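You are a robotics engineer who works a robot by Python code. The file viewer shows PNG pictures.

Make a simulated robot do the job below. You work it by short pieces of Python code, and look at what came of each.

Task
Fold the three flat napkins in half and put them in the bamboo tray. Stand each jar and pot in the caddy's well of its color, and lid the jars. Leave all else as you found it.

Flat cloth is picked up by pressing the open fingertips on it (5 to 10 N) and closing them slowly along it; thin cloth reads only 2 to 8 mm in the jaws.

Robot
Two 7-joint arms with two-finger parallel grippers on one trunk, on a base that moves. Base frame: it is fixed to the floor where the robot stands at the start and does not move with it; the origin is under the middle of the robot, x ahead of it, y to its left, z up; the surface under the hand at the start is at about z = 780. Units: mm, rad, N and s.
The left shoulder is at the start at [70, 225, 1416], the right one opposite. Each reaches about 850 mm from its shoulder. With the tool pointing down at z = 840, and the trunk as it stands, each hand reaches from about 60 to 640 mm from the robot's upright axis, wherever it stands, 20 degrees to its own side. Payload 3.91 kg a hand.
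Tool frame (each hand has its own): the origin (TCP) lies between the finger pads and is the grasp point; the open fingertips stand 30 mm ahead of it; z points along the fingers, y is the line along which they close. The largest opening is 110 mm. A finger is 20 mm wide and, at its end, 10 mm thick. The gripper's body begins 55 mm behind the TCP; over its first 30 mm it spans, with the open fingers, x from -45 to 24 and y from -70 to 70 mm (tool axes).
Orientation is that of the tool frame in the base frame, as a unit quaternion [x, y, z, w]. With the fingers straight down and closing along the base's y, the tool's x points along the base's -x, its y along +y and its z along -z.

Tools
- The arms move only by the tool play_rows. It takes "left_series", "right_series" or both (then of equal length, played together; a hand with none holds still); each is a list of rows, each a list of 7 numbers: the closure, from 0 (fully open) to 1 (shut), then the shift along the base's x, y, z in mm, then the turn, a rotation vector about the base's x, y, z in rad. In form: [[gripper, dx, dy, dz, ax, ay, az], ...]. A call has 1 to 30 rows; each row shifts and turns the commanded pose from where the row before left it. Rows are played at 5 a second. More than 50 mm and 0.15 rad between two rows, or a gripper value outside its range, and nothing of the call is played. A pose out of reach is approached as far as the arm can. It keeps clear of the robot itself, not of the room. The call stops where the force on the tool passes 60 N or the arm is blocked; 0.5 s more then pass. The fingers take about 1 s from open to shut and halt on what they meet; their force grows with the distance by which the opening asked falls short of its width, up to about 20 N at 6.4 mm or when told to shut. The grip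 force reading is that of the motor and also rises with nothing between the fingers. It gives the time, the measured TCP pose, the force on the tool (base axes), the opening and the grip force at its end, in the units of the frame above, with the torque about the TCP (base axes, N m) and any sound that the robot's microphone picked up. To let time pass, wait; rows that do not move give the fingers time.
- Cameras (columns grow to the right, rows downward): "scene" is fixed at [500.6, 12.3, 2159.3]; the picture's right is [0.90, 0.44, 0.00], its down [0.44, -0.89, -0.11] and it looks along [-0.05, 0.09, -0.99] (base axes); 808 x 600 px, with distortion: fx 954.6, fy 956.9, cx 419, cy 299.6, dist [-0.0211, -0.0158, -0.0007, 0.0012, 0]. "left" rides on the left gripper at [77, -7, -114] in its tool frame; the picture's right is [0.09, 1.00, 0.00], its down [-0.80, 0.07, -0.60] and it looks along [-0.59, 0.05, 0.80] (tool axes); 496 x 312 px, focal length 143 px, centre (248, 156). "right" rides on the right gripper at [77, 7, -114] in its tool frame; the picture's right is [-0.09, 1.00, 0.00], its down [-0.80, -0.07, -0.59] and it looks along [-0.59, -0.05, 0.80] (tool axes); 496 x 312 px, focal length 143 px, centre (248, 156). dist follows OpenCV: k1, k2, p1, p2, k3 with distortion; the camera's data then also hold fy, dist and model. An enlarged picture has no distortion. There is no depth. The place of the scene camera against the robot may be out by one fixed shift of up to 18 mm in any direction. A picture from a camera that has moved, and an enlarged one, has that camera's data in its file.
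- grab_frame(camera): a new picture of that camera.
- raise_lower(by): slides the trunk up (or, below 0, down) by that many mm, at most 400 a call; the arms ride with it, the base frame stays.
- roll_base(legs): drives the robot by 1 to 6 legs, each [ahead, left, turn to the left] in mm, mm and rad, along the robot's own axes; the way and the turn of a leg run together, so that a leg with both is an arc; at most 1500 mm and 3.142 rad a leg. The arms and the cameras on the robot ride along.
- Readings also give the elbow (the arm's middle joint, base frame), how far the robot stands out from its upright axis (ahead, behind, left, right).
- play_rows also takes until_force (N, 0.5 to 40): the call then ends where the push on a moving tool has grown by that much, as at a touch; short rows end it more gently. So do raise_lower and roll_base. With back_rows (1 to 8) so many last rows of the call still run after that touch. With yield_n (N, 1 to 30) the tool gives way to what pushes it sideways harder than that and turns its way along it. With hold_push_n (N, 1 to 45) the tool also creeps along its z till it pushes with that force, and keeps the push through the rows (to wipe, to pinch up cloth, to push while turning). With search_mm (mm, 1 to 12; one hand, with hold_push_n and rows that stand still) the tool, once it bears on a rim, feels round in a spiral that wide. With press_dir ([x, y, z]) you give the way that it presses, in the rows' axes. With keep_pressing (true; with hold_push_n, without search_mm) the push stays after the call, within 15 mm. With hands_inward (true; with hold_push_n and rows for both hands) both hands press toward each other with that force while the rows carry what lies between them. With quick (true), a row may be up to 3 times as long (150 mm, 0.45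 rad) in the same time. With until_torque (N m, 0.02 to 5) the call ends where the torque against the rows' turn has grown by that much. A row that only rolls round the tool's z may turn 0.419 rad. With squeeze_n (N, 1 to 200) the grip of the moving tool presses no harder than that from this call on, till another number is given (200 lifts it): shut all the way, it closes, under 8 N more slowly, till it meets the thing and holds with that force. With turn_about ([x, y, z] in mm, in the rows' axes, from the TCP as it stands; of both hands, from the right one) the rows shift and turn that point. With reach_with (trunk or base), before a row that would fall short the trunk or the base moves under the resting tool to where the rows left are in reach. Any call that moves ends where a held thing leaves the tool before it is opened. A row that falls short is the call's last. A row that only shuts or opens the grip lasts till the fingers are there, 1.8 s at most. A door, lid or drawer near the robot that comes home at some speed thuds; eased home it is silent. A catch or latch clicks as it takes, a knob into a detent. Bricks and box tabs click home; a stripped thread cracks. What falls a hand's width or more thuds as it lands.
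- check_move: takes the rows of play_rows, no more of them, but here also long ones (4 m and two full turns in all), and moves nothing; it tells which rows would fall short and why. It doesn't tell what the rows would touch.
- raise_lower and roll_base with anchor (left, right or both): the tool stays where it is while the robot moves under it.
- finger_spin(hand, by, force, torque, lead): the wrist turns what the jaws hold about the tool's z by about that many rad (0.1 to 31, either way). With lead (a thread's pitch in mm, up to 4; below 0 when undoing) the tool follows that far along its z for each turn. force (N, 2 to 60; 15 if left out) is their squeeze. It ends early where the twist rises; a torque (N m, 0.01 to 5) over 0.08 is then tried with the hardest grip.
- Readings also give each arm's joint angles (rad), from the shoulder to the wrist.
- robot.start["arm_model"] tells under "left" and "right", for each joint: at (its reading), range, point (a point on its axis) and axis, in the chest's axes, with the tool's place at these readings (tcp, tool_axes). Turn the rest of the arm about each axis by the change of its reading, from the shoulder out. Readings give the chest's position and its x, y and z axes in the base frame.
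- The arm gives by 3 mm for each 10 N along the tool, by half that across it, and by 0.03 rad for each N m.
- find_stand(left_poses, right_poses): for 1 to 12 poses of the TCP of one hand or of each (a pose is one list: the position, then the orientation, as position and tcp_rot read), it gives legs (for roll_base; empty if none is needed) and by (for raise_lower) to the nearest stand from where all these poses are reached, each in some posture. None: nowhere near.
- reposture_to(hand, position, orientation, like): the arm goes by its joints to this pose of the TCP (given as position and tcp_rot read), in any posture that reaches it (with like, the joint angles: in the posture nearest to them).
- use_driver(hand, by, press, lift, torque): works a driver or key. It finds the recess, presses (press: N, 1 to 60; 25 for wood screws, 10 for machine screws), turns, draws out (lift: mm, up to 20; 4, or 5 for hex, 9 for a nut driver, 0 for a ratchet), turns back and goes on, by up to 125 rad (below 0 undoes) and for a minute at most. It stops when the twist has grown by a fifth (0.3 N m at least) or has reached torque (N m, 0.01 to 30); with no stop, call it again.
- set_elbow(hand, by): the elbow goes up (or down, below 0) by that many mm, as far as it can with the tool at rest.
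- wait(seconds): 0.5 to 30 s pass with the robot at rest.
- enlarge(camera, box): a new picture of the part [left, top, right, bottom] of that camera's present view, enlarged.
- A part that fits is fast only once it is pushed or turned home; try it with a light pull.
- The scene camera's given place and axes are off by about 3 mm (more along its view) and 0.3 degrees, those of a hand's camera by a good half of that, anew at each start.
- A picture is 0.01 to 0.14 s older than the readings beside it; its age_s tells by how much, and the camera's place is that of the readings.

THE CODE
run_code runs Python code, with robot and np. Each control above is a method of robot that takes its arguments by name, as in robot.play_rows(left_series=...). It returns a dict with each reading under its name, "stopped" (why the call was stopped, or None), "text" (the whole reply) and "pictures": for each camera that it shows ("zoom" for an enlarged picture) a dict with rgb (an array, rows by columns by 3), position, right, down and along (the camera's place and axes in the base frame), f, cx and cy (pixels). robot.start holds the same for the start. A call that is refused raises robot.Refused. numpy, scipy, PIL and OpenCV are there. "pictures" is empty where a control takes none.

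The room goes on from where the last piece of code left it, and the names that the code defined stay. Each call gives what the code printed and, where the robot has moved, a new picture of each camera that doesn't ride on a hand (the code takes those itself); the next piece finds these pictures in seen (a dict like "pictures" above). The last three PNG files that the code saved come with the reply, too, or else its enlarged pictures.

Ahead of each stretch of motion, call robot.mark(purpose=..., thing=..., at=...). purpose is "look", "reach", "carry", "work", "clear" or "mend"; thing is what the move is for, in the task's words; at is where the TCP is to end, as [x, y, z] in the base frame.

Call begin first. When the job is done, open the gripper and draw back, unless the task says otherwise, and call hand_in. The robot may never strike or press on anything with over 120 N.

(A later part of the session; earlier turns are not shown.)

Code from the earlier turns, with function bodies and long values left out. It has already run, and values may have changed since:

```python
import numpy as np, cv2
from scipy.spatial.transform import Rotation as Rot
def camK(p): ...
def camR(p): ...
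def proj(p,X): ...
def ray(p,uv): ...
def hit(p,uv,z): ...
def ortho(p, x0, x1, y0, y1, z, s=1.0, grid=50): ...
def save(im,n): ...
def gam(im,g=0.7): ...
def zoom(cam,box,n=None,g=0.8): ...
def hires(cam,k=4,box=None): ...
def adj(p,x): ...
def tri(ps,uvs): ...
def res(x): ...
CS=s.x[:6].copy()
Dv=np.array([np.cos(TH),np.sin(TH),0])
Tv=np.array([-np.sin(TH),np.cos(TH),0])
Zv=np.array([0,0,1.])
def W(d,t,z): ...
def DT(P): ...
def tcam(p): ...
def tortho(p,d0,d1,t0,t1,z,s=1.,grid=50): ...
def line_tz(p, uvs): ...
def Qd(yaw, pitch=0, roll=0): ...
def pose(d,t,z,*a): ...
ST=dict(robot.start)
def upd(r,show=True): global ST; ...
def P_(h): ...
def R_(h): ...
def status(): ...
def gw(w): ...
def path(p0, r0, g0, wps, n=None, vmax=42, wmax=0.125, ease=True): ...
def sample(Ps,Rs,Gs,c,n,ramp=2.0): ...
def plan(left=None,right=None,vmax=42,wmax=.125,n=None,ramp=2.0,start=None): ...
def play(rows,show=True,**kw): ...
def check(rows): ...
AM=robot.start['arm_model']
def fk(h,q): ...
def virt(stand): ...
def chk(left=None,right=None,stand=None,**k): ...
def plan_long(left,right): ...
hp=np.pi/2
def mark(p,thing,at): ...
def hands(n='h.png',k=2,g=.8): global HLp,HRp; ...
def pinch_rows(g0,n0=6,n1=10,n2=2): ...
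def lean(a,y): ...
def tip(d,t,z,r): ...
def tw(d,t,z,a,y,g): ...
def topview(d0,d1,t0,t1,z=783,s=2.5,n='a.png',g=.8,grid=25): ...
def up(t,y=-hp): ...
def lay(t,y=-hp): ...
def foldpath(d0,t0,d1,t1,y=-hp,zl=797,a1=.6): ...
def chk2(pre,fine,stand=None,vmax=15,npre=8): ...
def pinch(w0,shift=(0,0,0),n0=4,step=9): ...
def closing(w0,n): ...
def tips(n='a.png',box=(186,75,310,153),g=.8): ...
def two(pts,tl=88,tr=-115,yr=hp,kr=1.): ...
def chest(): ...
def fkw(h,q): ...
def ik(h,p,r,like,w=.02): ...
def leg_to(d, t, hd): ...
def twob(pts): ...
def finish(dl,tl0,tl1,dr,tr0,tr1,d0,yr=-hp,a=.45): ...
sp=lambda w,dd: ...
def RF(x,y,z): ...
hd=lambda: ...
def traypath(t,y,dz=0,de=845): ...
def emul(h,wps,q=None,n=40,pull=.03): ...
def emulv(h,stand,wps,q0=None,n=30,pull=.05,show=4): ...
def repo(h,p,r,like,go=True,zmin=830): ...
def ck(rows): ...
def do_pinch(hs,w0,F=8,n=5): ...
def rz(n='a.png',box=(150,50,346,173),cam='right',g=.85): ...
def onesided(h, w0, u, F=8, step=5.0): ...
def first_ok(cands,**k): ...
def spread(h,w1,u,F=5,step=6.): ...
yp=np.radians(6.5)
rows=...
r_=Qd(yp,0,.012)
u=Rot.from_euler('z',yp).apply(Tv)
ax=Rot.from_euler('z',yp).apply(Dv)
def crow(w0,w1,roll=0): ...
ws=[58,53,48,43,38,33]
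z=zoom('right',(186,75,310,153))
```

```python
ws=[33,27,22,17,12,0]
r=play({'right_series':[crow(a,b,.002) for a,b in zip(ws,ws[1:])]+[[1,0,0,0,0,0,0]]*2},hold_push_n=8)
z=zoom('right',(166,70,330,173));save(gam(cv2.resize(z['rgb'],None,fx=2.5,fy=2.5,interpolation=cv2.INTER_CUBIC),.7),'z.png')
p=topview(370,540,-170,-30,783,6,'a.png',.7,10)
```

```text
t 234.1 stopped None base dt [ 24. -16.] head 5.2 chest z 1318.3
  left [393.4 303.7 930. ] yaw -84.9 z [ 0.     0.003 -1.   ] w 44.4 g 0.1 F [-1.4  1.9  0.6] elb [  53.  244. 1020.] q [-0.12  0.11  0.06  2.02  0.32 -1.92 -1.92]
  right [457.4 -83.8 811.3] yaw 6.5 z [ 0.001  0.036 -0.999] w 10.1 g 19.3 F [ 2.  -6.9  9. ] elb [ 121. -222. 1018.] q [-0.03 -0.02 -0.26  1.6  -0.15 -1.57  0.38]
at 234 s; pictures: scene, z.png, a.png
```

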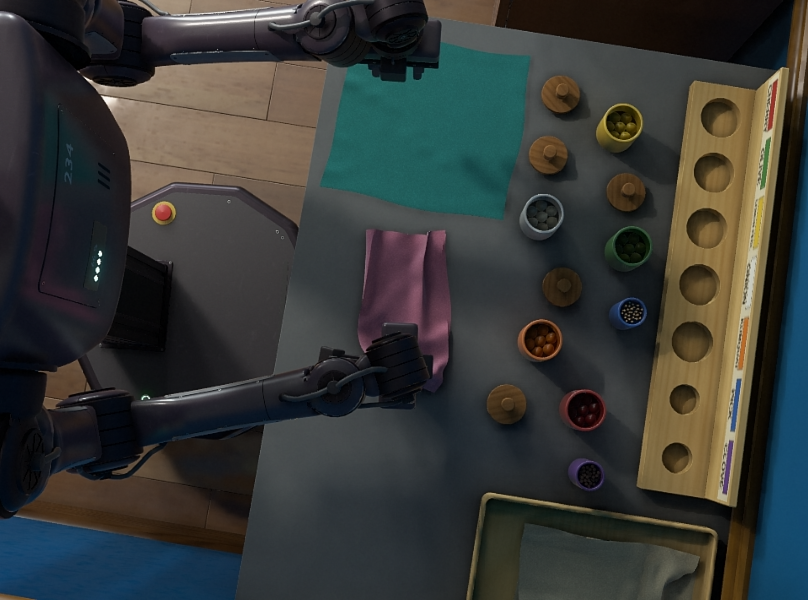

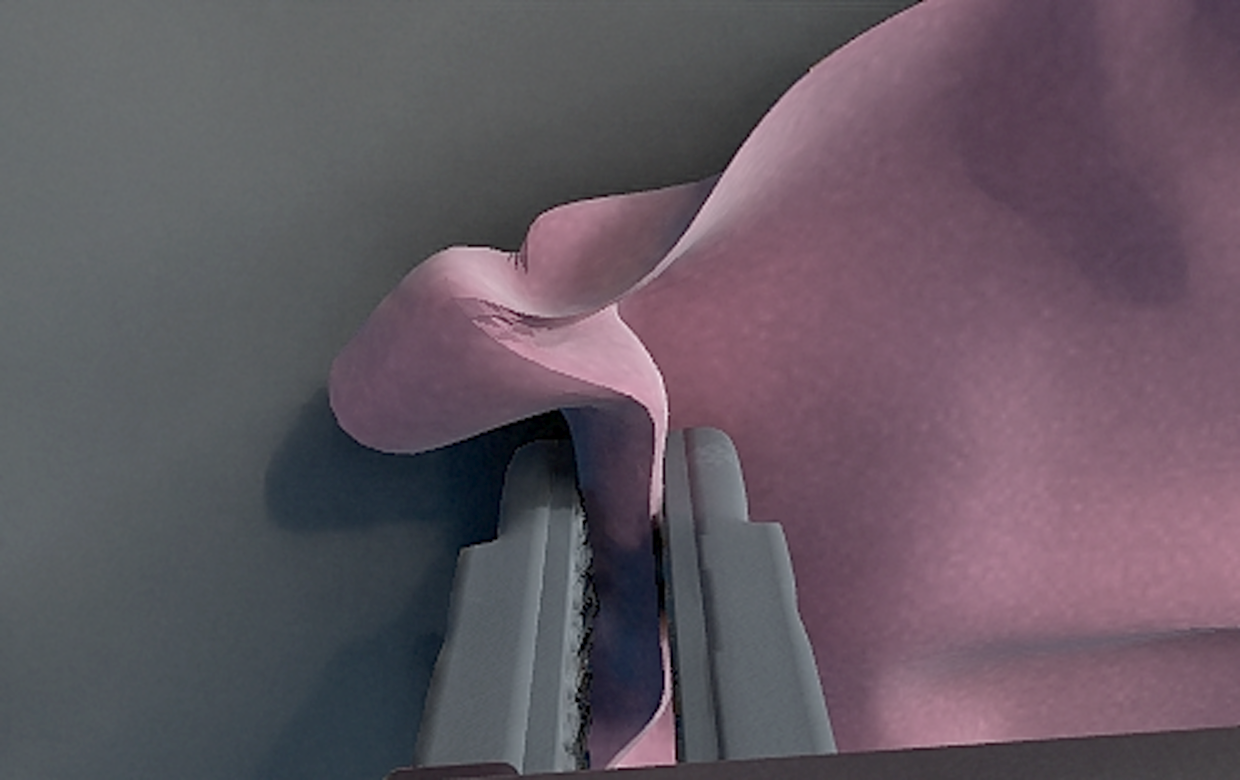

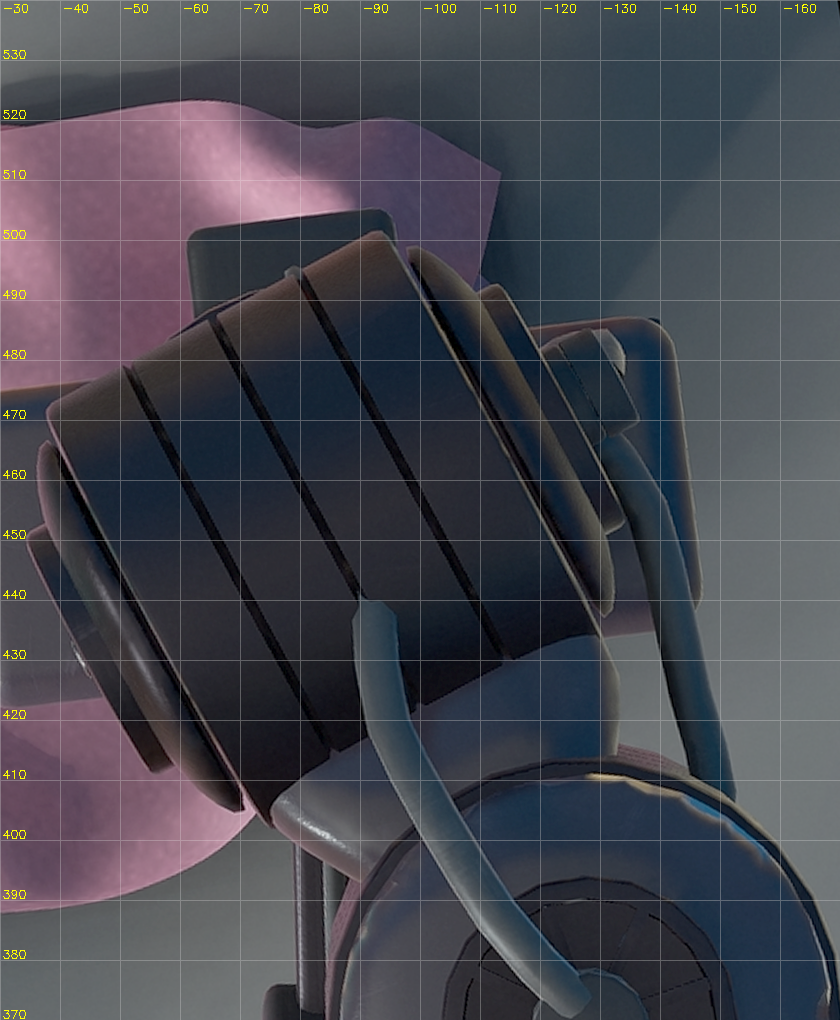

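```python
mark('carry','pink napkin',tip(505,-335,990,lean(.35,hp)))
c1=dict(right=[tw(458,-72,860,.1,yp+.1,1),tw(466,-80,950,.3,yp+.45,1),tw(480,-160,992,.38,1.15,1),tw(505,-335,990,.35,hp,1)])
c2=dict(right=[tw(460,-72,860,.2,yp+.15,1),tw(475,-90,950,.42,yp+.6,1),tw(490,-180,992,.42,1.25,1),tw(505,-335,990,.35,hp,1)])
rows=first_ok([c1,c2],vmax=28,wmax=.1)
if rows:
    n=len(rows['right_series']);print(n)
    play({'right_series':rows['right_series']})
    hands('h.png')
```

```text
21 right hand would fall short: row 6, 7, 8, 9, 10, 11, 12, 13, 14, 15, 16, 17, 18, 19, 20, 21 (row 6: the arm would meet the robot's body; short by 12.0 mm and 0.052 rad; another posture of the arm reaches the last pose)
20 right hand would fall short: row 9, 10, 11, 12, 13 (row 9: the arm would meet the robot's body; short by 10.0 mm and 0.07 rad; another posture of the arm reaches the last pose)
at 234 s; pictures: scene
```

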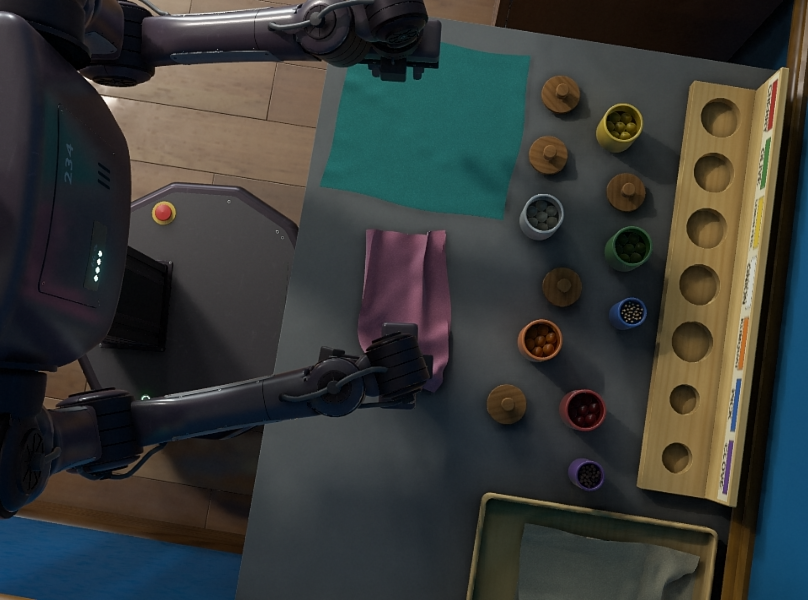

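```python
c3=dict(right=[tw(462,-72,860,.22,yp+.2,1),tw(480,-95,945,.5,yp+.7,1),tw(495,-185,990,.52,1.35,1),tw(505,-335,990,.38,hp,1)])
c4=dict(right=[tw(462,-72,860,.25,yp+.3,1),tw(480,-100,940,.55,yp+.9,1),tw(495,-190,990,.55,1.5,1),tw(505,-335,990,.4,hp,1)])
rows=first_ok([c3,c4],vmax=28,wmax=.1)
if rows:
    play(rows)
    hands('h.png')
```

```text
21 every row is in reach
t 239.6 stopped None base dt [ 24. -16.] head 5.2 chest z 1318.4
  left [393.6 303.7 929.9] yaw -84.9 z [ 0.     0.003 -1.   ] w 44.4 g 0.0 F [-0.7  1.5  0.1] elb [  53.  244. 1020.] q [-0.12  0.11  0.06  2.02  0.33 -1.92 -1.92]
  right [ 492.6 -332.9 1014.2] yaw 89.9 z [ 0.369 -0.004 -0.929] w 3.2 g 5.6 F [ 1.9  3.3 -1. ] elb [ 128. -209. 1020.] q [ 0.   -0.11  0.41  2.17  0.08 -1.77 -1.99]
at 240 s; pictures: scene, h.png
```

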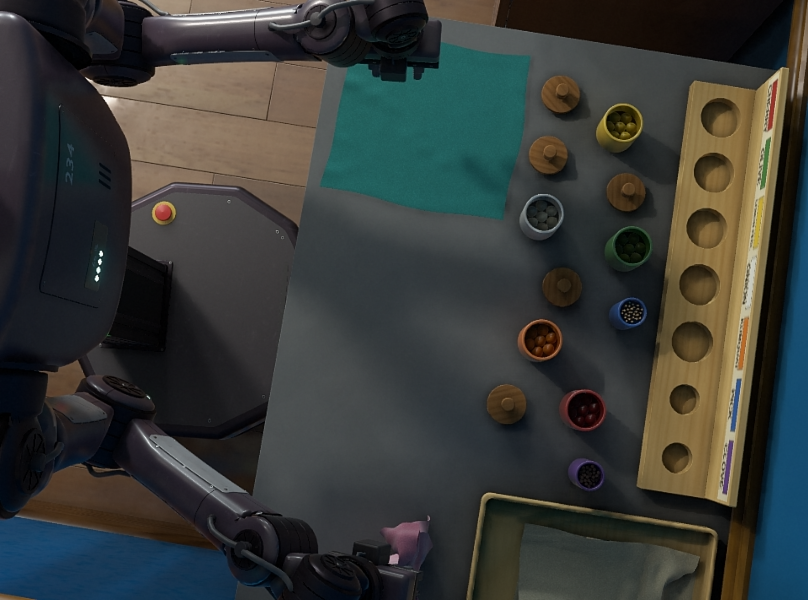

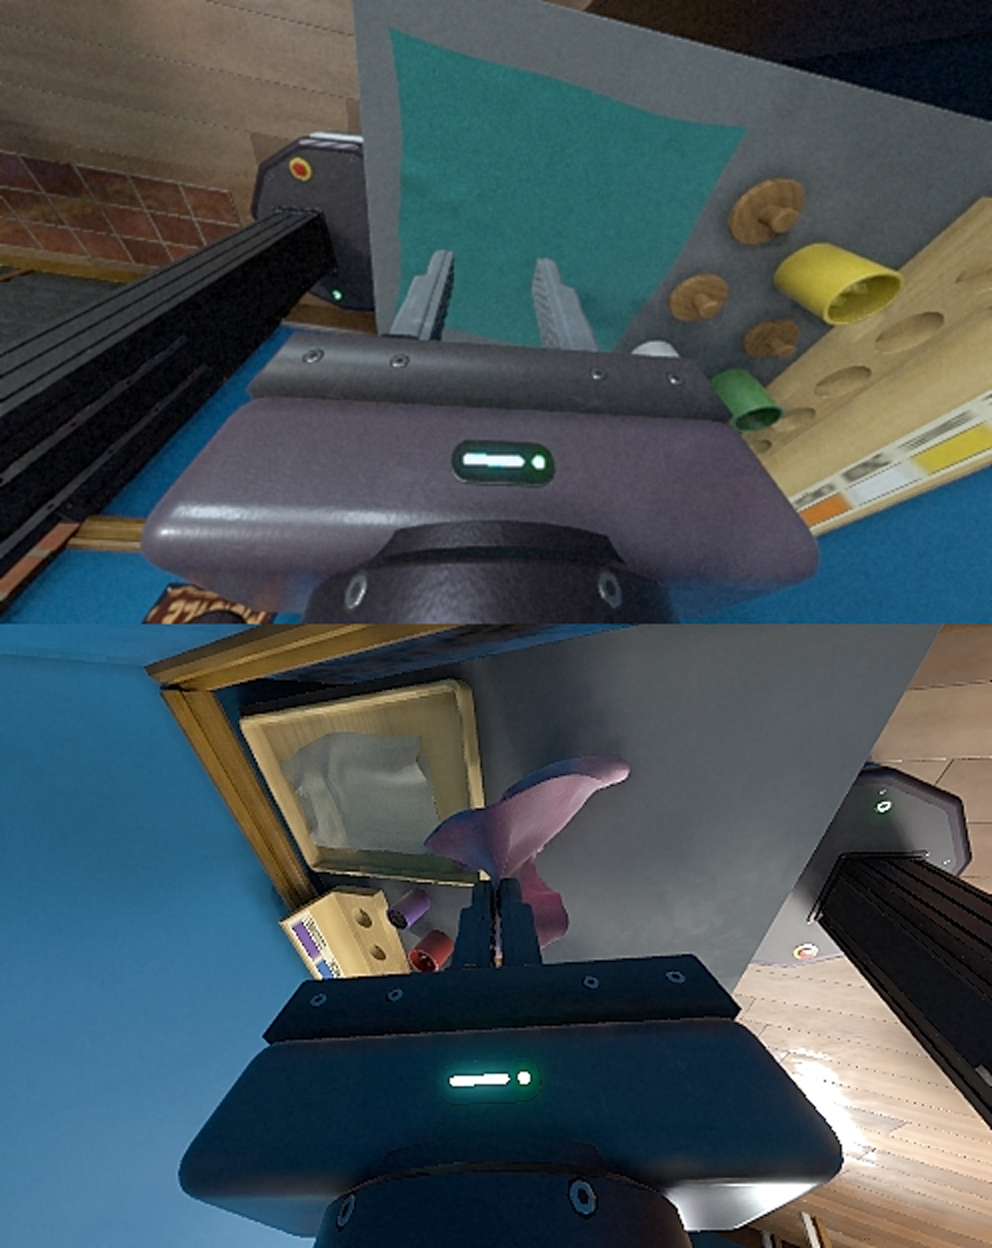

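```python
z=zoom('right',(186,55,340,175));save(gam(cv2.resize(z['rgb'],None,fx=2.5,fy=2.5,interpolation=cv2.INTER_CUBIC),.6),'z.png')
z=zoom('scene',(340,490,480,600));save(gam(cv2.resize(z['rgb'],None,fx=1.3,fy=1.3,interpolation=cv2.INTER_CUBIC),.6),'a.png')
```

```text
at 240 s; pictures: z.png, a.png
```

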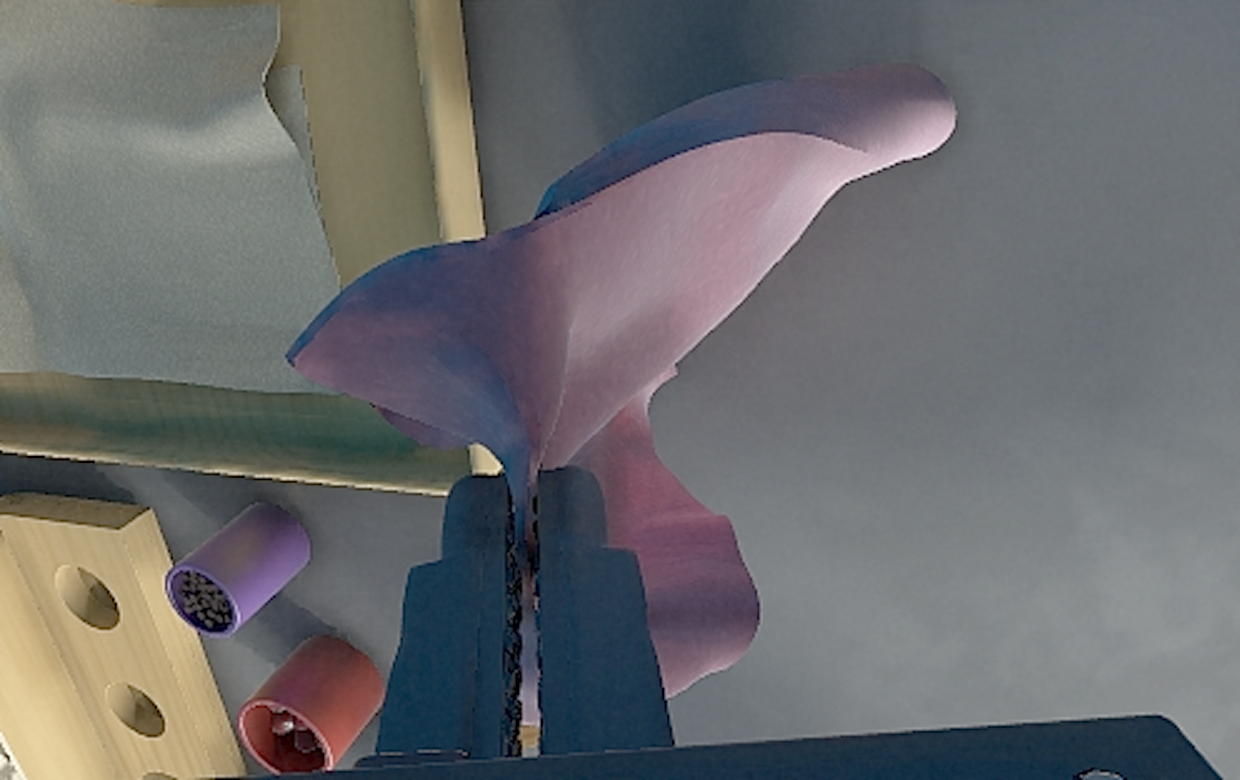

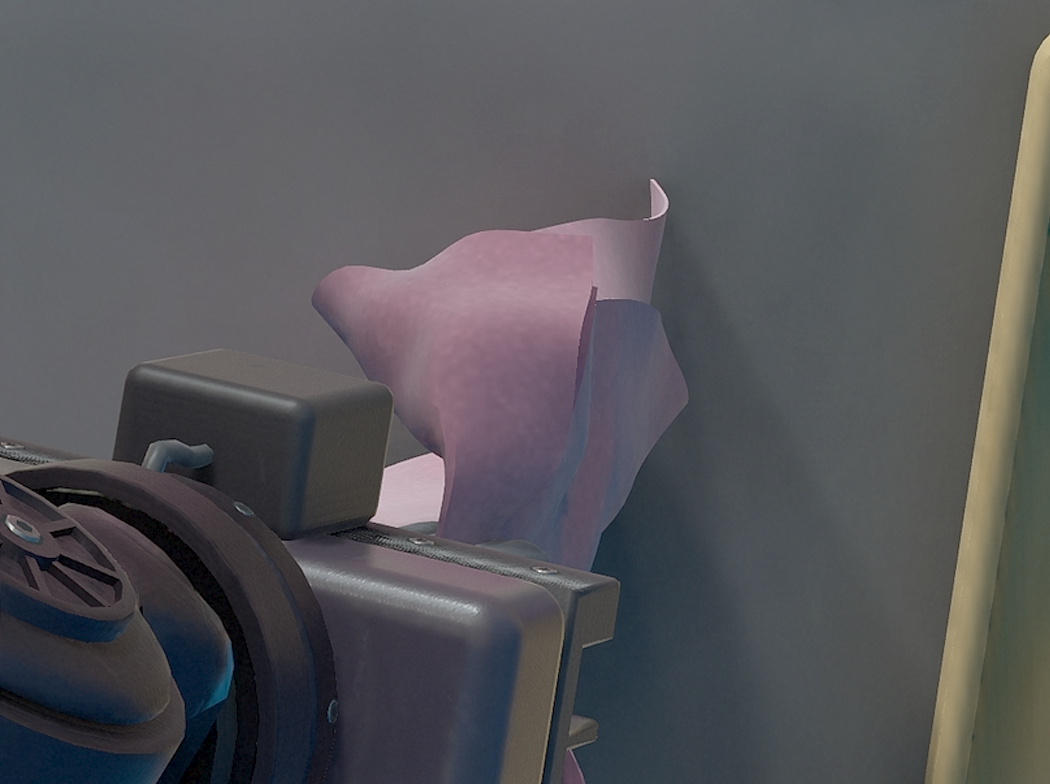

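```python
z=zoom('right',(206,100,289,152));save(gam(cv2.resize(z['rgb'],None,fx=2.5,fy=2.5,interpolation=cv2.INTER_CUBIC),.5),'z.png')
ZR=z
z=adj(zoom('scene',(365,505,465,600)),CS);ZS=z
im=gam(cv2.resize(z['rgb'],None,fx=1.8,fy=1.8,interpolation=cv2.INTER_CUBIC),.55).copy()
tp=P_('right')+R_('right').apply([0,0,30])
for x in(-10,10):
    uv=proj(z,tp+R_('right').apply([x,0,0]))[0]*1.8;cv2.circle(im,tuple(int(a) for a in uv),5,(0,255,0),-1)
for dz in(50,100,150,200):
    uv=proj(z,tp-Zv*dz)[0]*1.8;cv2.circle(im,tuple(int(a) for a in uv),3,(255,255,0),-1)
save(im,'a.png');print(DT(tp),z['rgb'].shape)
```

```text
[ 503.66703144 -332.96882399  986.31524102] (603, 808, 3)
at 240 s; pictures: z.png, a.png
```

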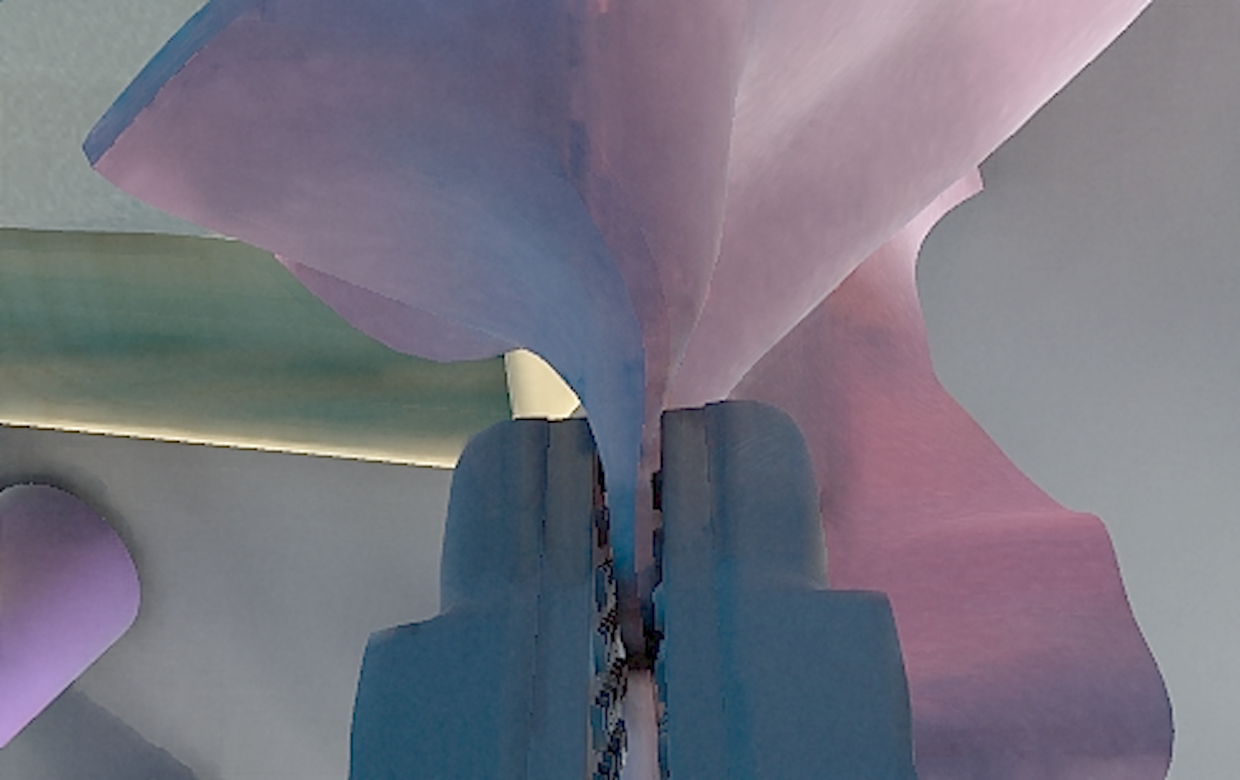

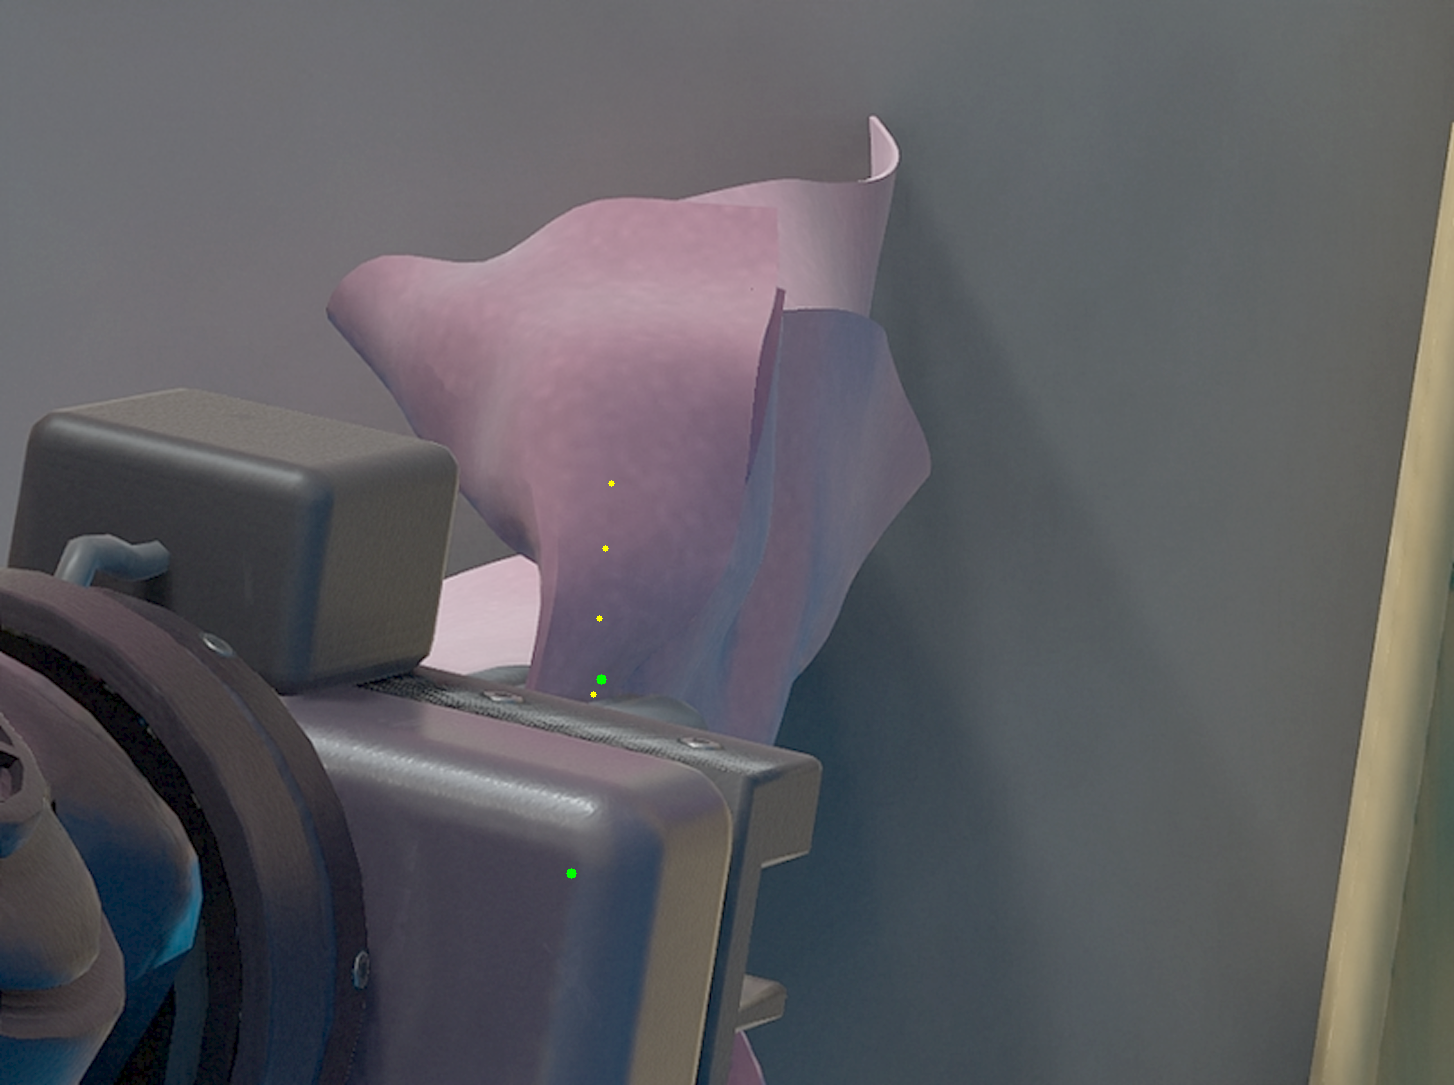

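```python
mark('carry','pink napkin',tip(838,-347,796,lean(0,hp)))
rows=first_ok([dict(right=[tw(542,-345,952,.35,hp,1),tw(587,-347,908,.33,hp,1),tw(630,-347,868,.3,hp,1)])],vmax=22)
if rows:
    play(rows)
    z=zoom('right',(150,20,400,177));save(gam(cv2.resize(z['rgb'],None,fx=2.5,fy=2.5,interpolation=cv2.INTER_CUBIC),.6),'z.png')
    z=zoom('scene',(340,480,540,600),'a.png',.6)
```

```text
10 every row is in reach
t 242.5 stopped None base dt [ 24. -16.] head 5.2 chest z 1318.4
  left [393.6 303.5 930. ] yaw -84.9 z [ 0.     0.003 -1.   ] w 44.4 g 0.1 F [-0.6  1.8  0.2] elb [  52.  244. 1020.] q [-0.12  0.11  0.06  2.02  0.33 -1.92 -1.92]
  right [ 621.  -347.   896.7] yaw 90.3 z [ 0.297  0.001 -0.955] w 3.2 g 5.9 F [ 0.5  1.6 -0.3] elb [ 219. -239. 1039.] q [ 0.31  0.02  0.38  1.45  0.06 -1.45 -1.93]
at 243 s; pictures: scene, z.png, a.png
```

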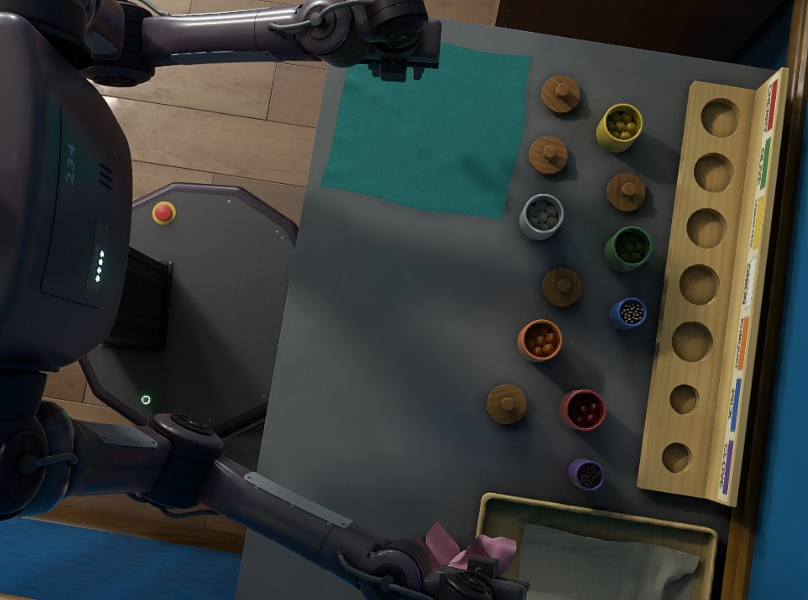

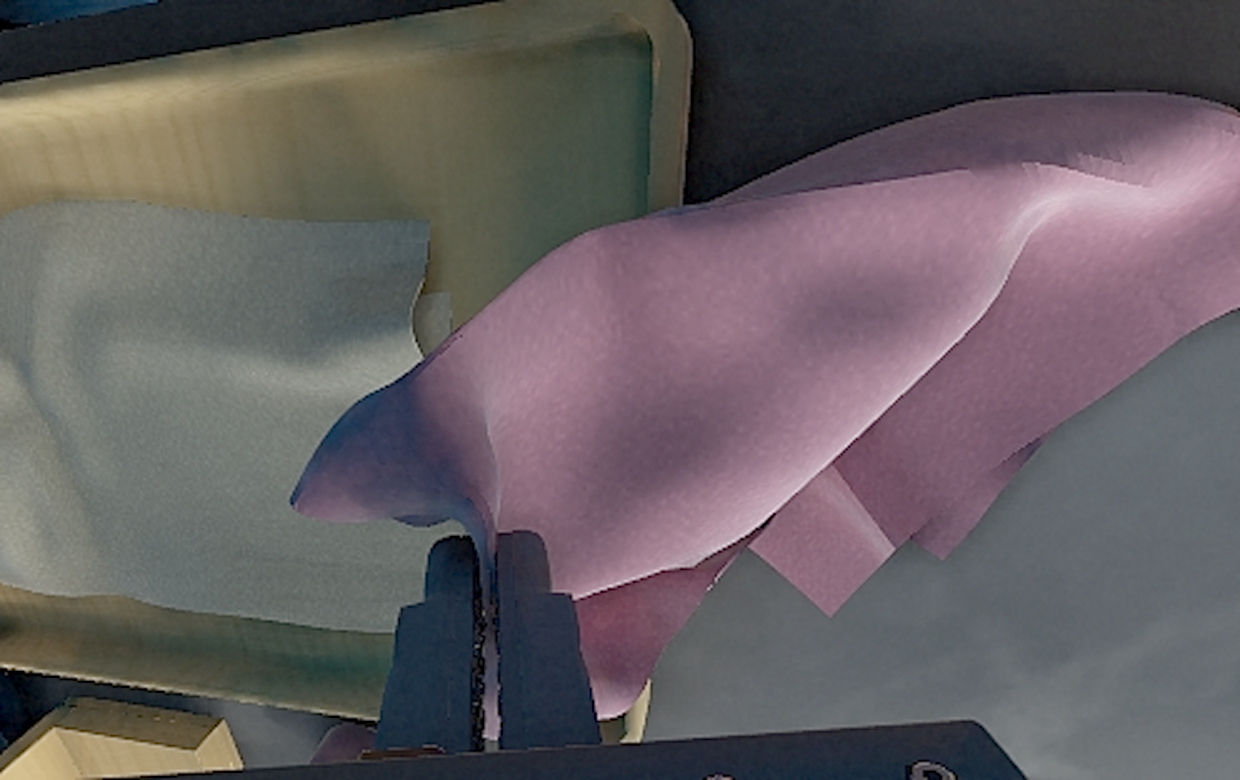

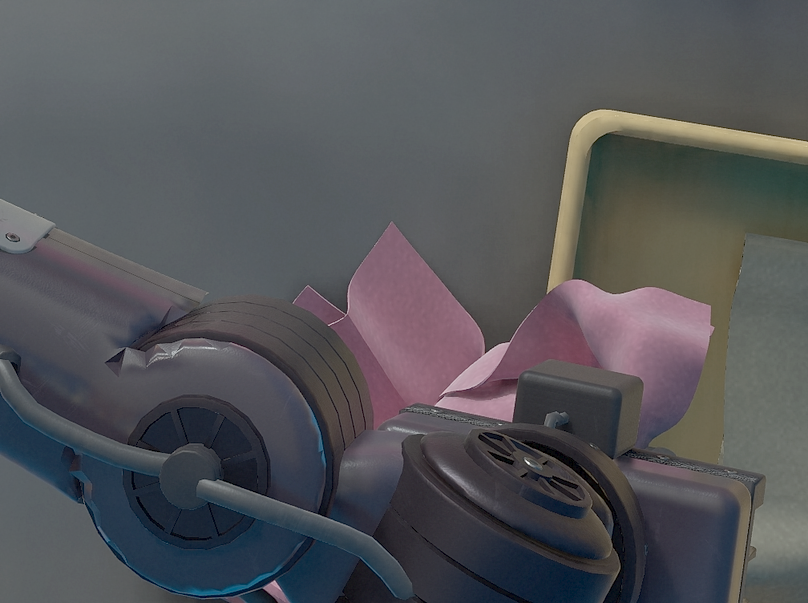

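```python
HR=hires('right',3,(100,0,496,200))
save(gam(tortho(HR,400,720,-480,-220,783,4,20),.6),'a.png')
```

```text
at 243 s; pictures: a.png
```

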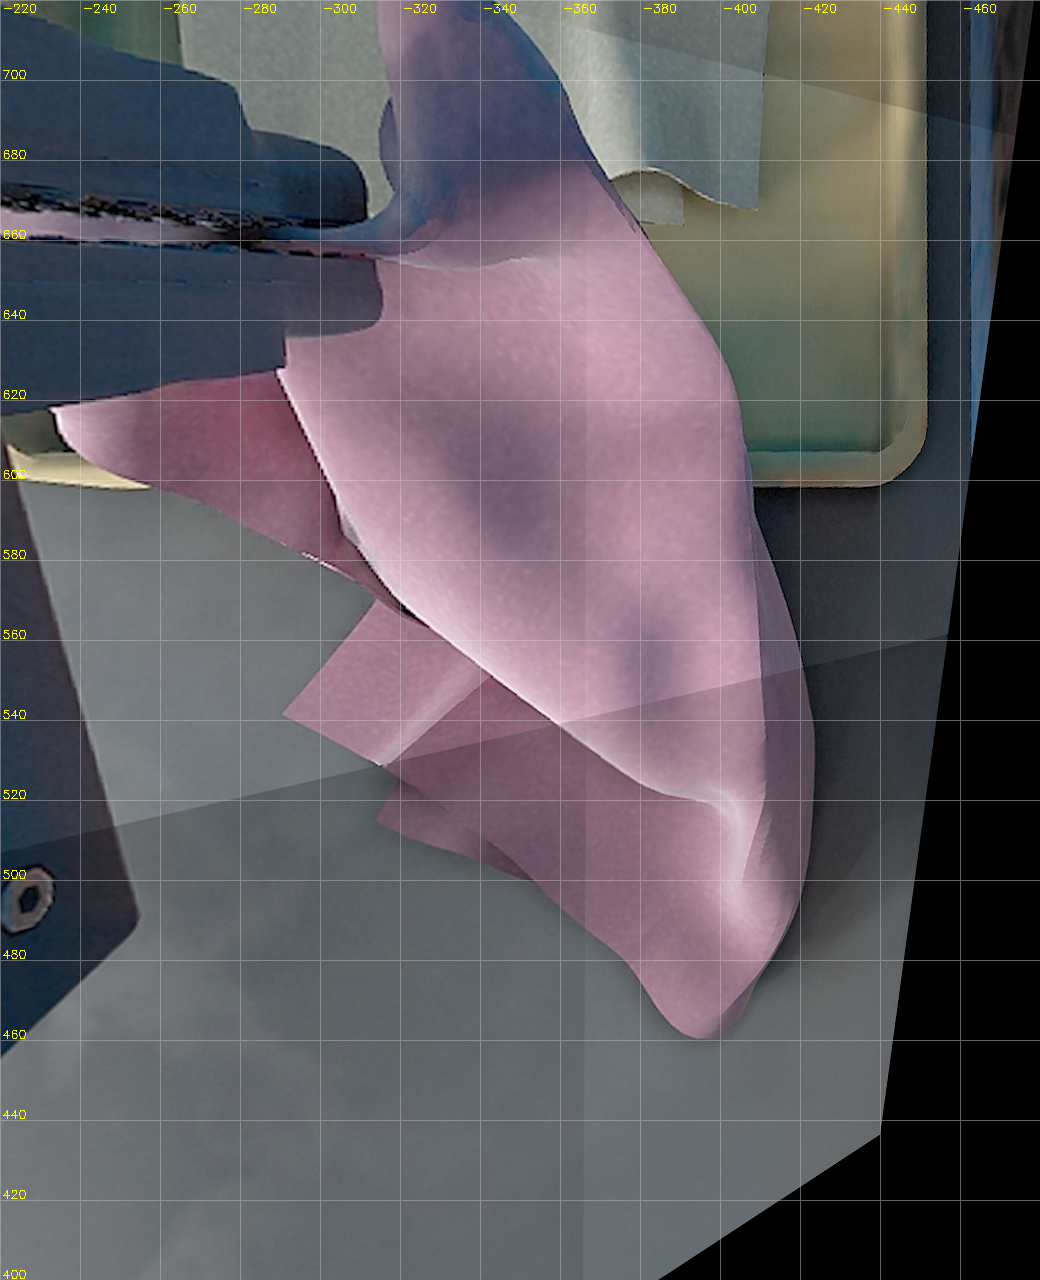

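```python
upd(robot.roll_base(legs=[leg_to(224,-15,hd())]))
HR=hires('right',3,(100,0,496,200))
save(gam(tortho(HR,560,940,-480,-220,790,3.5,20),.6),'a.png')
p=topview(560,940,-400,-220,795,3.5,'b.png',.6,20)
```

```text
t 248.8 stopped None base dt [217. -22.] head 4.6 chest z 1318.4
  left [590.8 303.5 929.7] yaw -84.9 z [ 0.     0.003 -1.   ] w 44.4 g 0.1 F [-0.1  0.9  0.4] elb [ 250.  243. 1020.] q [-0.12  0.11  0.06  2.02  0.33 -1.92 -1.92]
  right [ 818.1 -346.9  896.2] yaw 90.3 z [ 0.297  0.001 -0.955] w 3.2 g 5.3 F [2.6 1.4 0.7] elb [ 417. -239. 1038.] q [ 0.31  0.02  0.38  1.45  0.06 -1.45 -1.93]
at 249 s; pictures: scene, a.png, b.png
```

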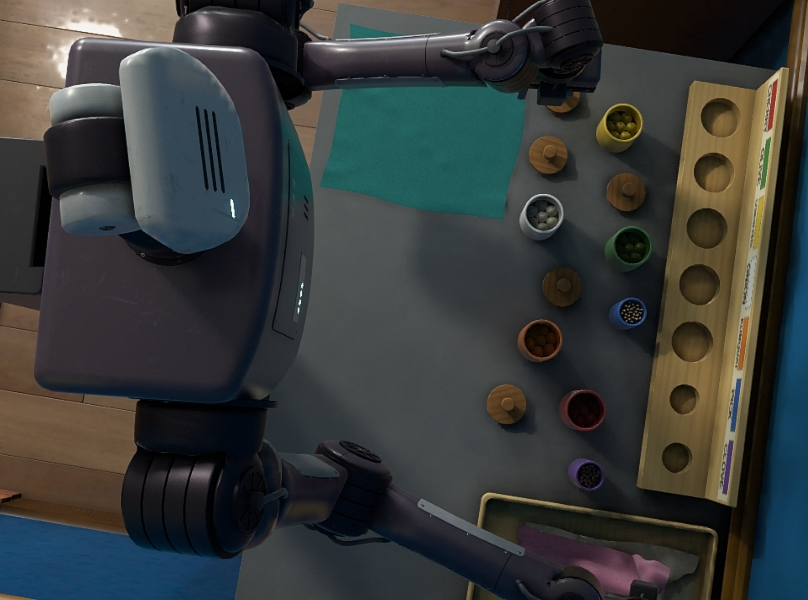

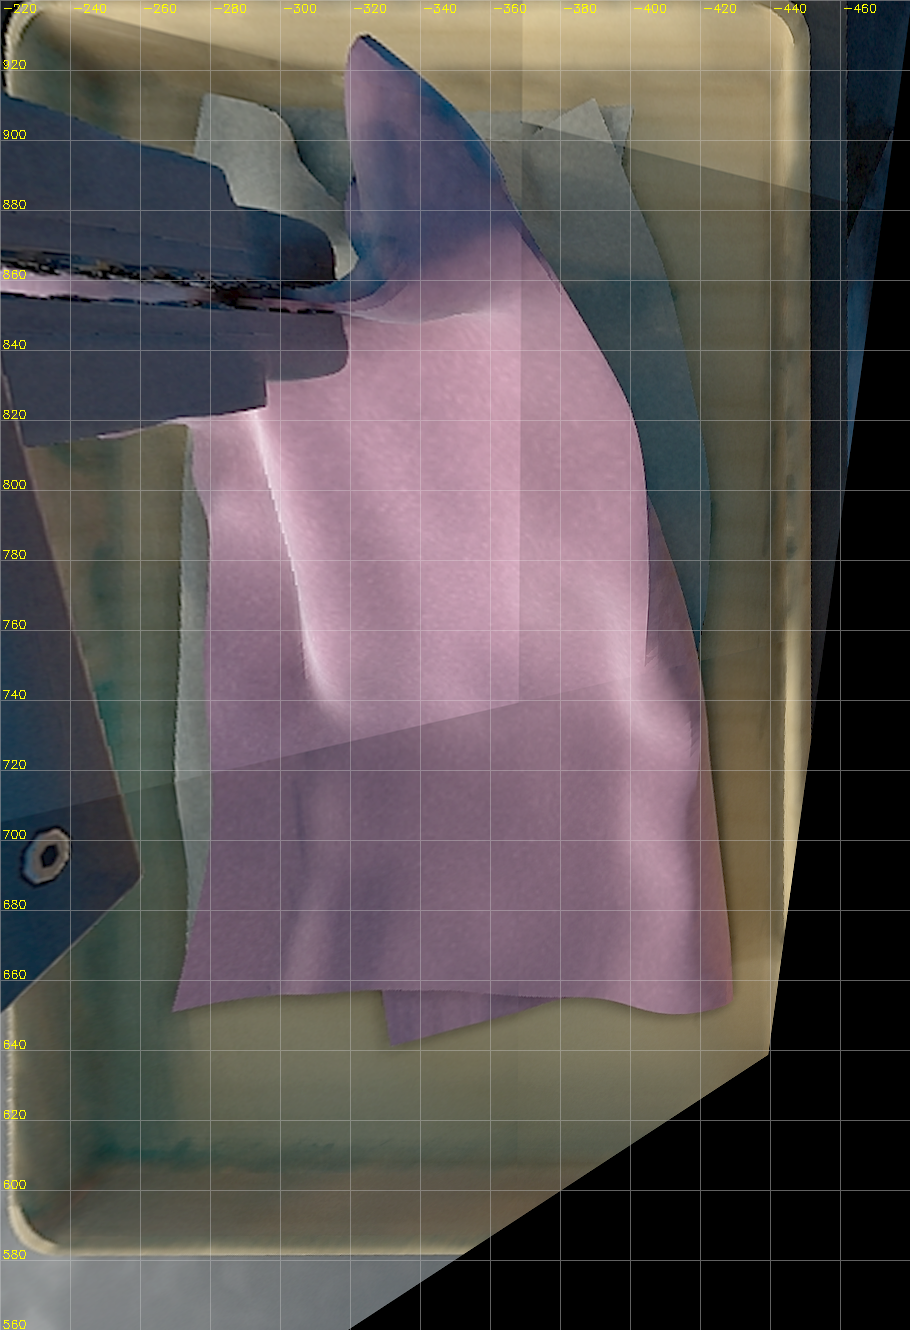

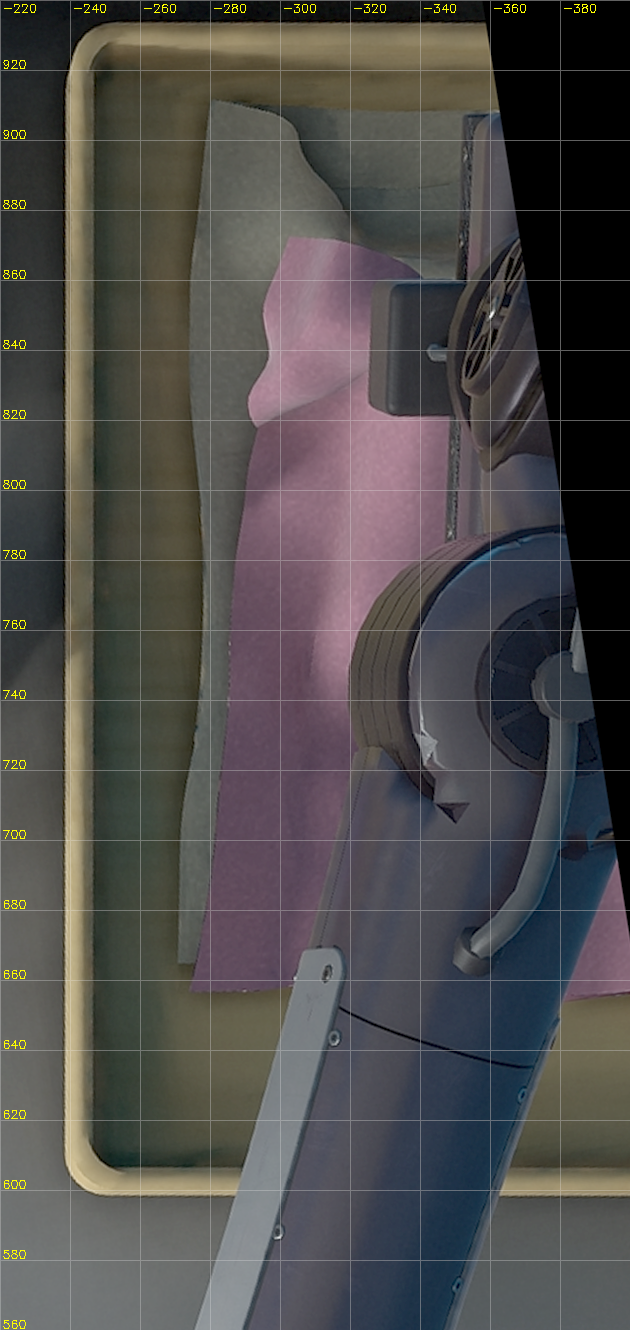

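```python
mark('carry','pink napkin',tip(849,-347,793,lean(.08,hp)))
rows=first_ok([dict(right=[tw(842,-347,838,.38,hp,1),tw(853,-347,815,.38,hp,1),tw(850,-347,802,.25,hp,1),tw(848,-347,794,.06,hp,1)])],vmax=14,wmax=.07)
if rows:
    play(rows)
    mark('clear','pink napkin',tip(870,-347,793,lean(.06,hp)))
    spread('right',50,Dv,F=4)
    z=zoom('right',(166,60,330,163));save(gam(cv2.resize(z['rgb'],None,fx=2.5,fy=2.5,interpolation=cv2.INTER_CUBIC),.6),'z.png')
```

```text
10 every row is in reach
t 251.8 stopped None base dt [217. -22.] head 4.6 chest z 1318.4
  left [590.6 303.1 929.9] yaw -84.9 z [ 0.     0.003 -1.   ] w 44.4 g 0.0 F [-0.2  1.   0.5] elb [ 249.  244. 1020.] q [-0.12  0.11  0.06  2.02  0.33 -1.92 -1.92]
  right [ 845.6 -346.9  823.8] yaw 89.8 z [ 0.063  0.002 -0.998] w 3.2 g 5.2 F [ 0.7 -0.2  2.3] elb [ 484. -267. 1077.] q [ 0.56  0.14  0.27  0.88  0.09 -1.39 -1.87]
press 1.3 [ 846.  -346.3  820.3]
t 255.4 stopped None base dt [217. -22.] head 4.6 chest z 1318.5
  left [590.5 303.3 929.9] yaw -84.9 z [ 0.     0.003 -1.   ] w 44.4 g 0.0 F [-0.3  1.   0.3] elb [ 249.  244. 1020.] q [-0.12  0.11  0.06  2.02  0.33 -1.92 -1.92]
  right [ 869.3 -346.7  820.3] yaw 89.7 z [ 0.059  0.004 -0.998] w 49.9 g 0.5 F [2.7 0.  1.4] elb [ 515. -272. 1104.] q [ 0.69  0.17  0.25  0.66  0.07 -1.31 -1.85]
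at 255 s; pictures: scene, z.png
```

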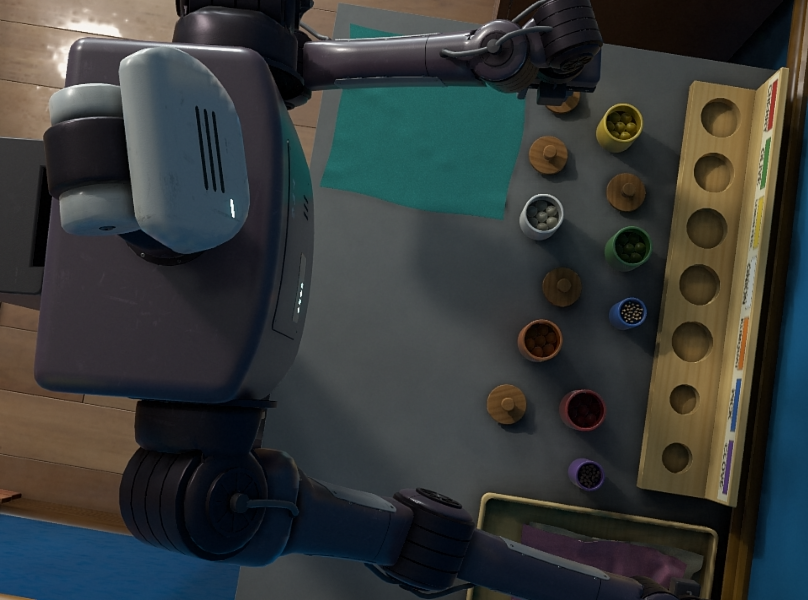

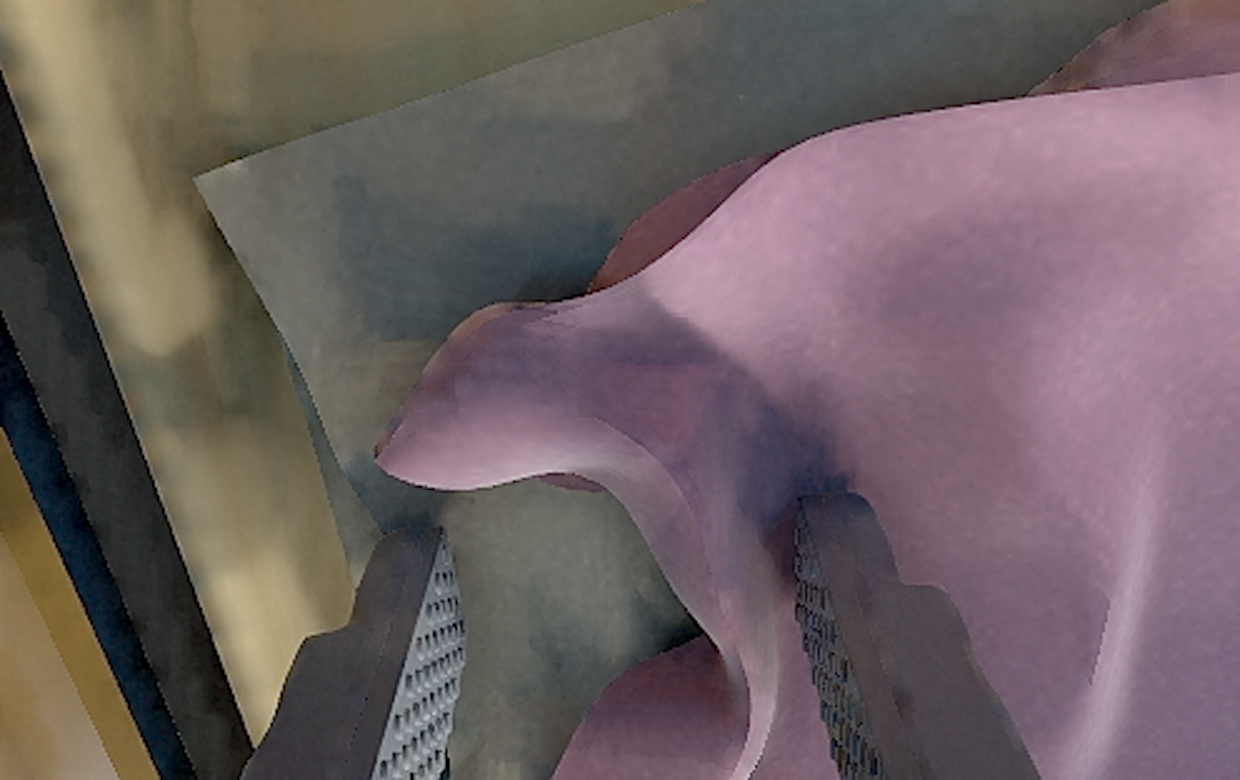

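```python
HR=hires('right',4,(150,20,420,200))
save(gam(cv2.resize(HR['rgb'],None,fx=1.2,fy=1.2,interpolation=cv2.INTER_CUBIC),.55),'z.png')
save(gam(tortho(HR,620,940,-480,-220,792,3.5,20),.55),'a.png')
p=topview(760,940,-380,-220,795,5,'b.png',.5,20)
```

```text
at 255 s; pictures: z.png, a.png, b.png
```

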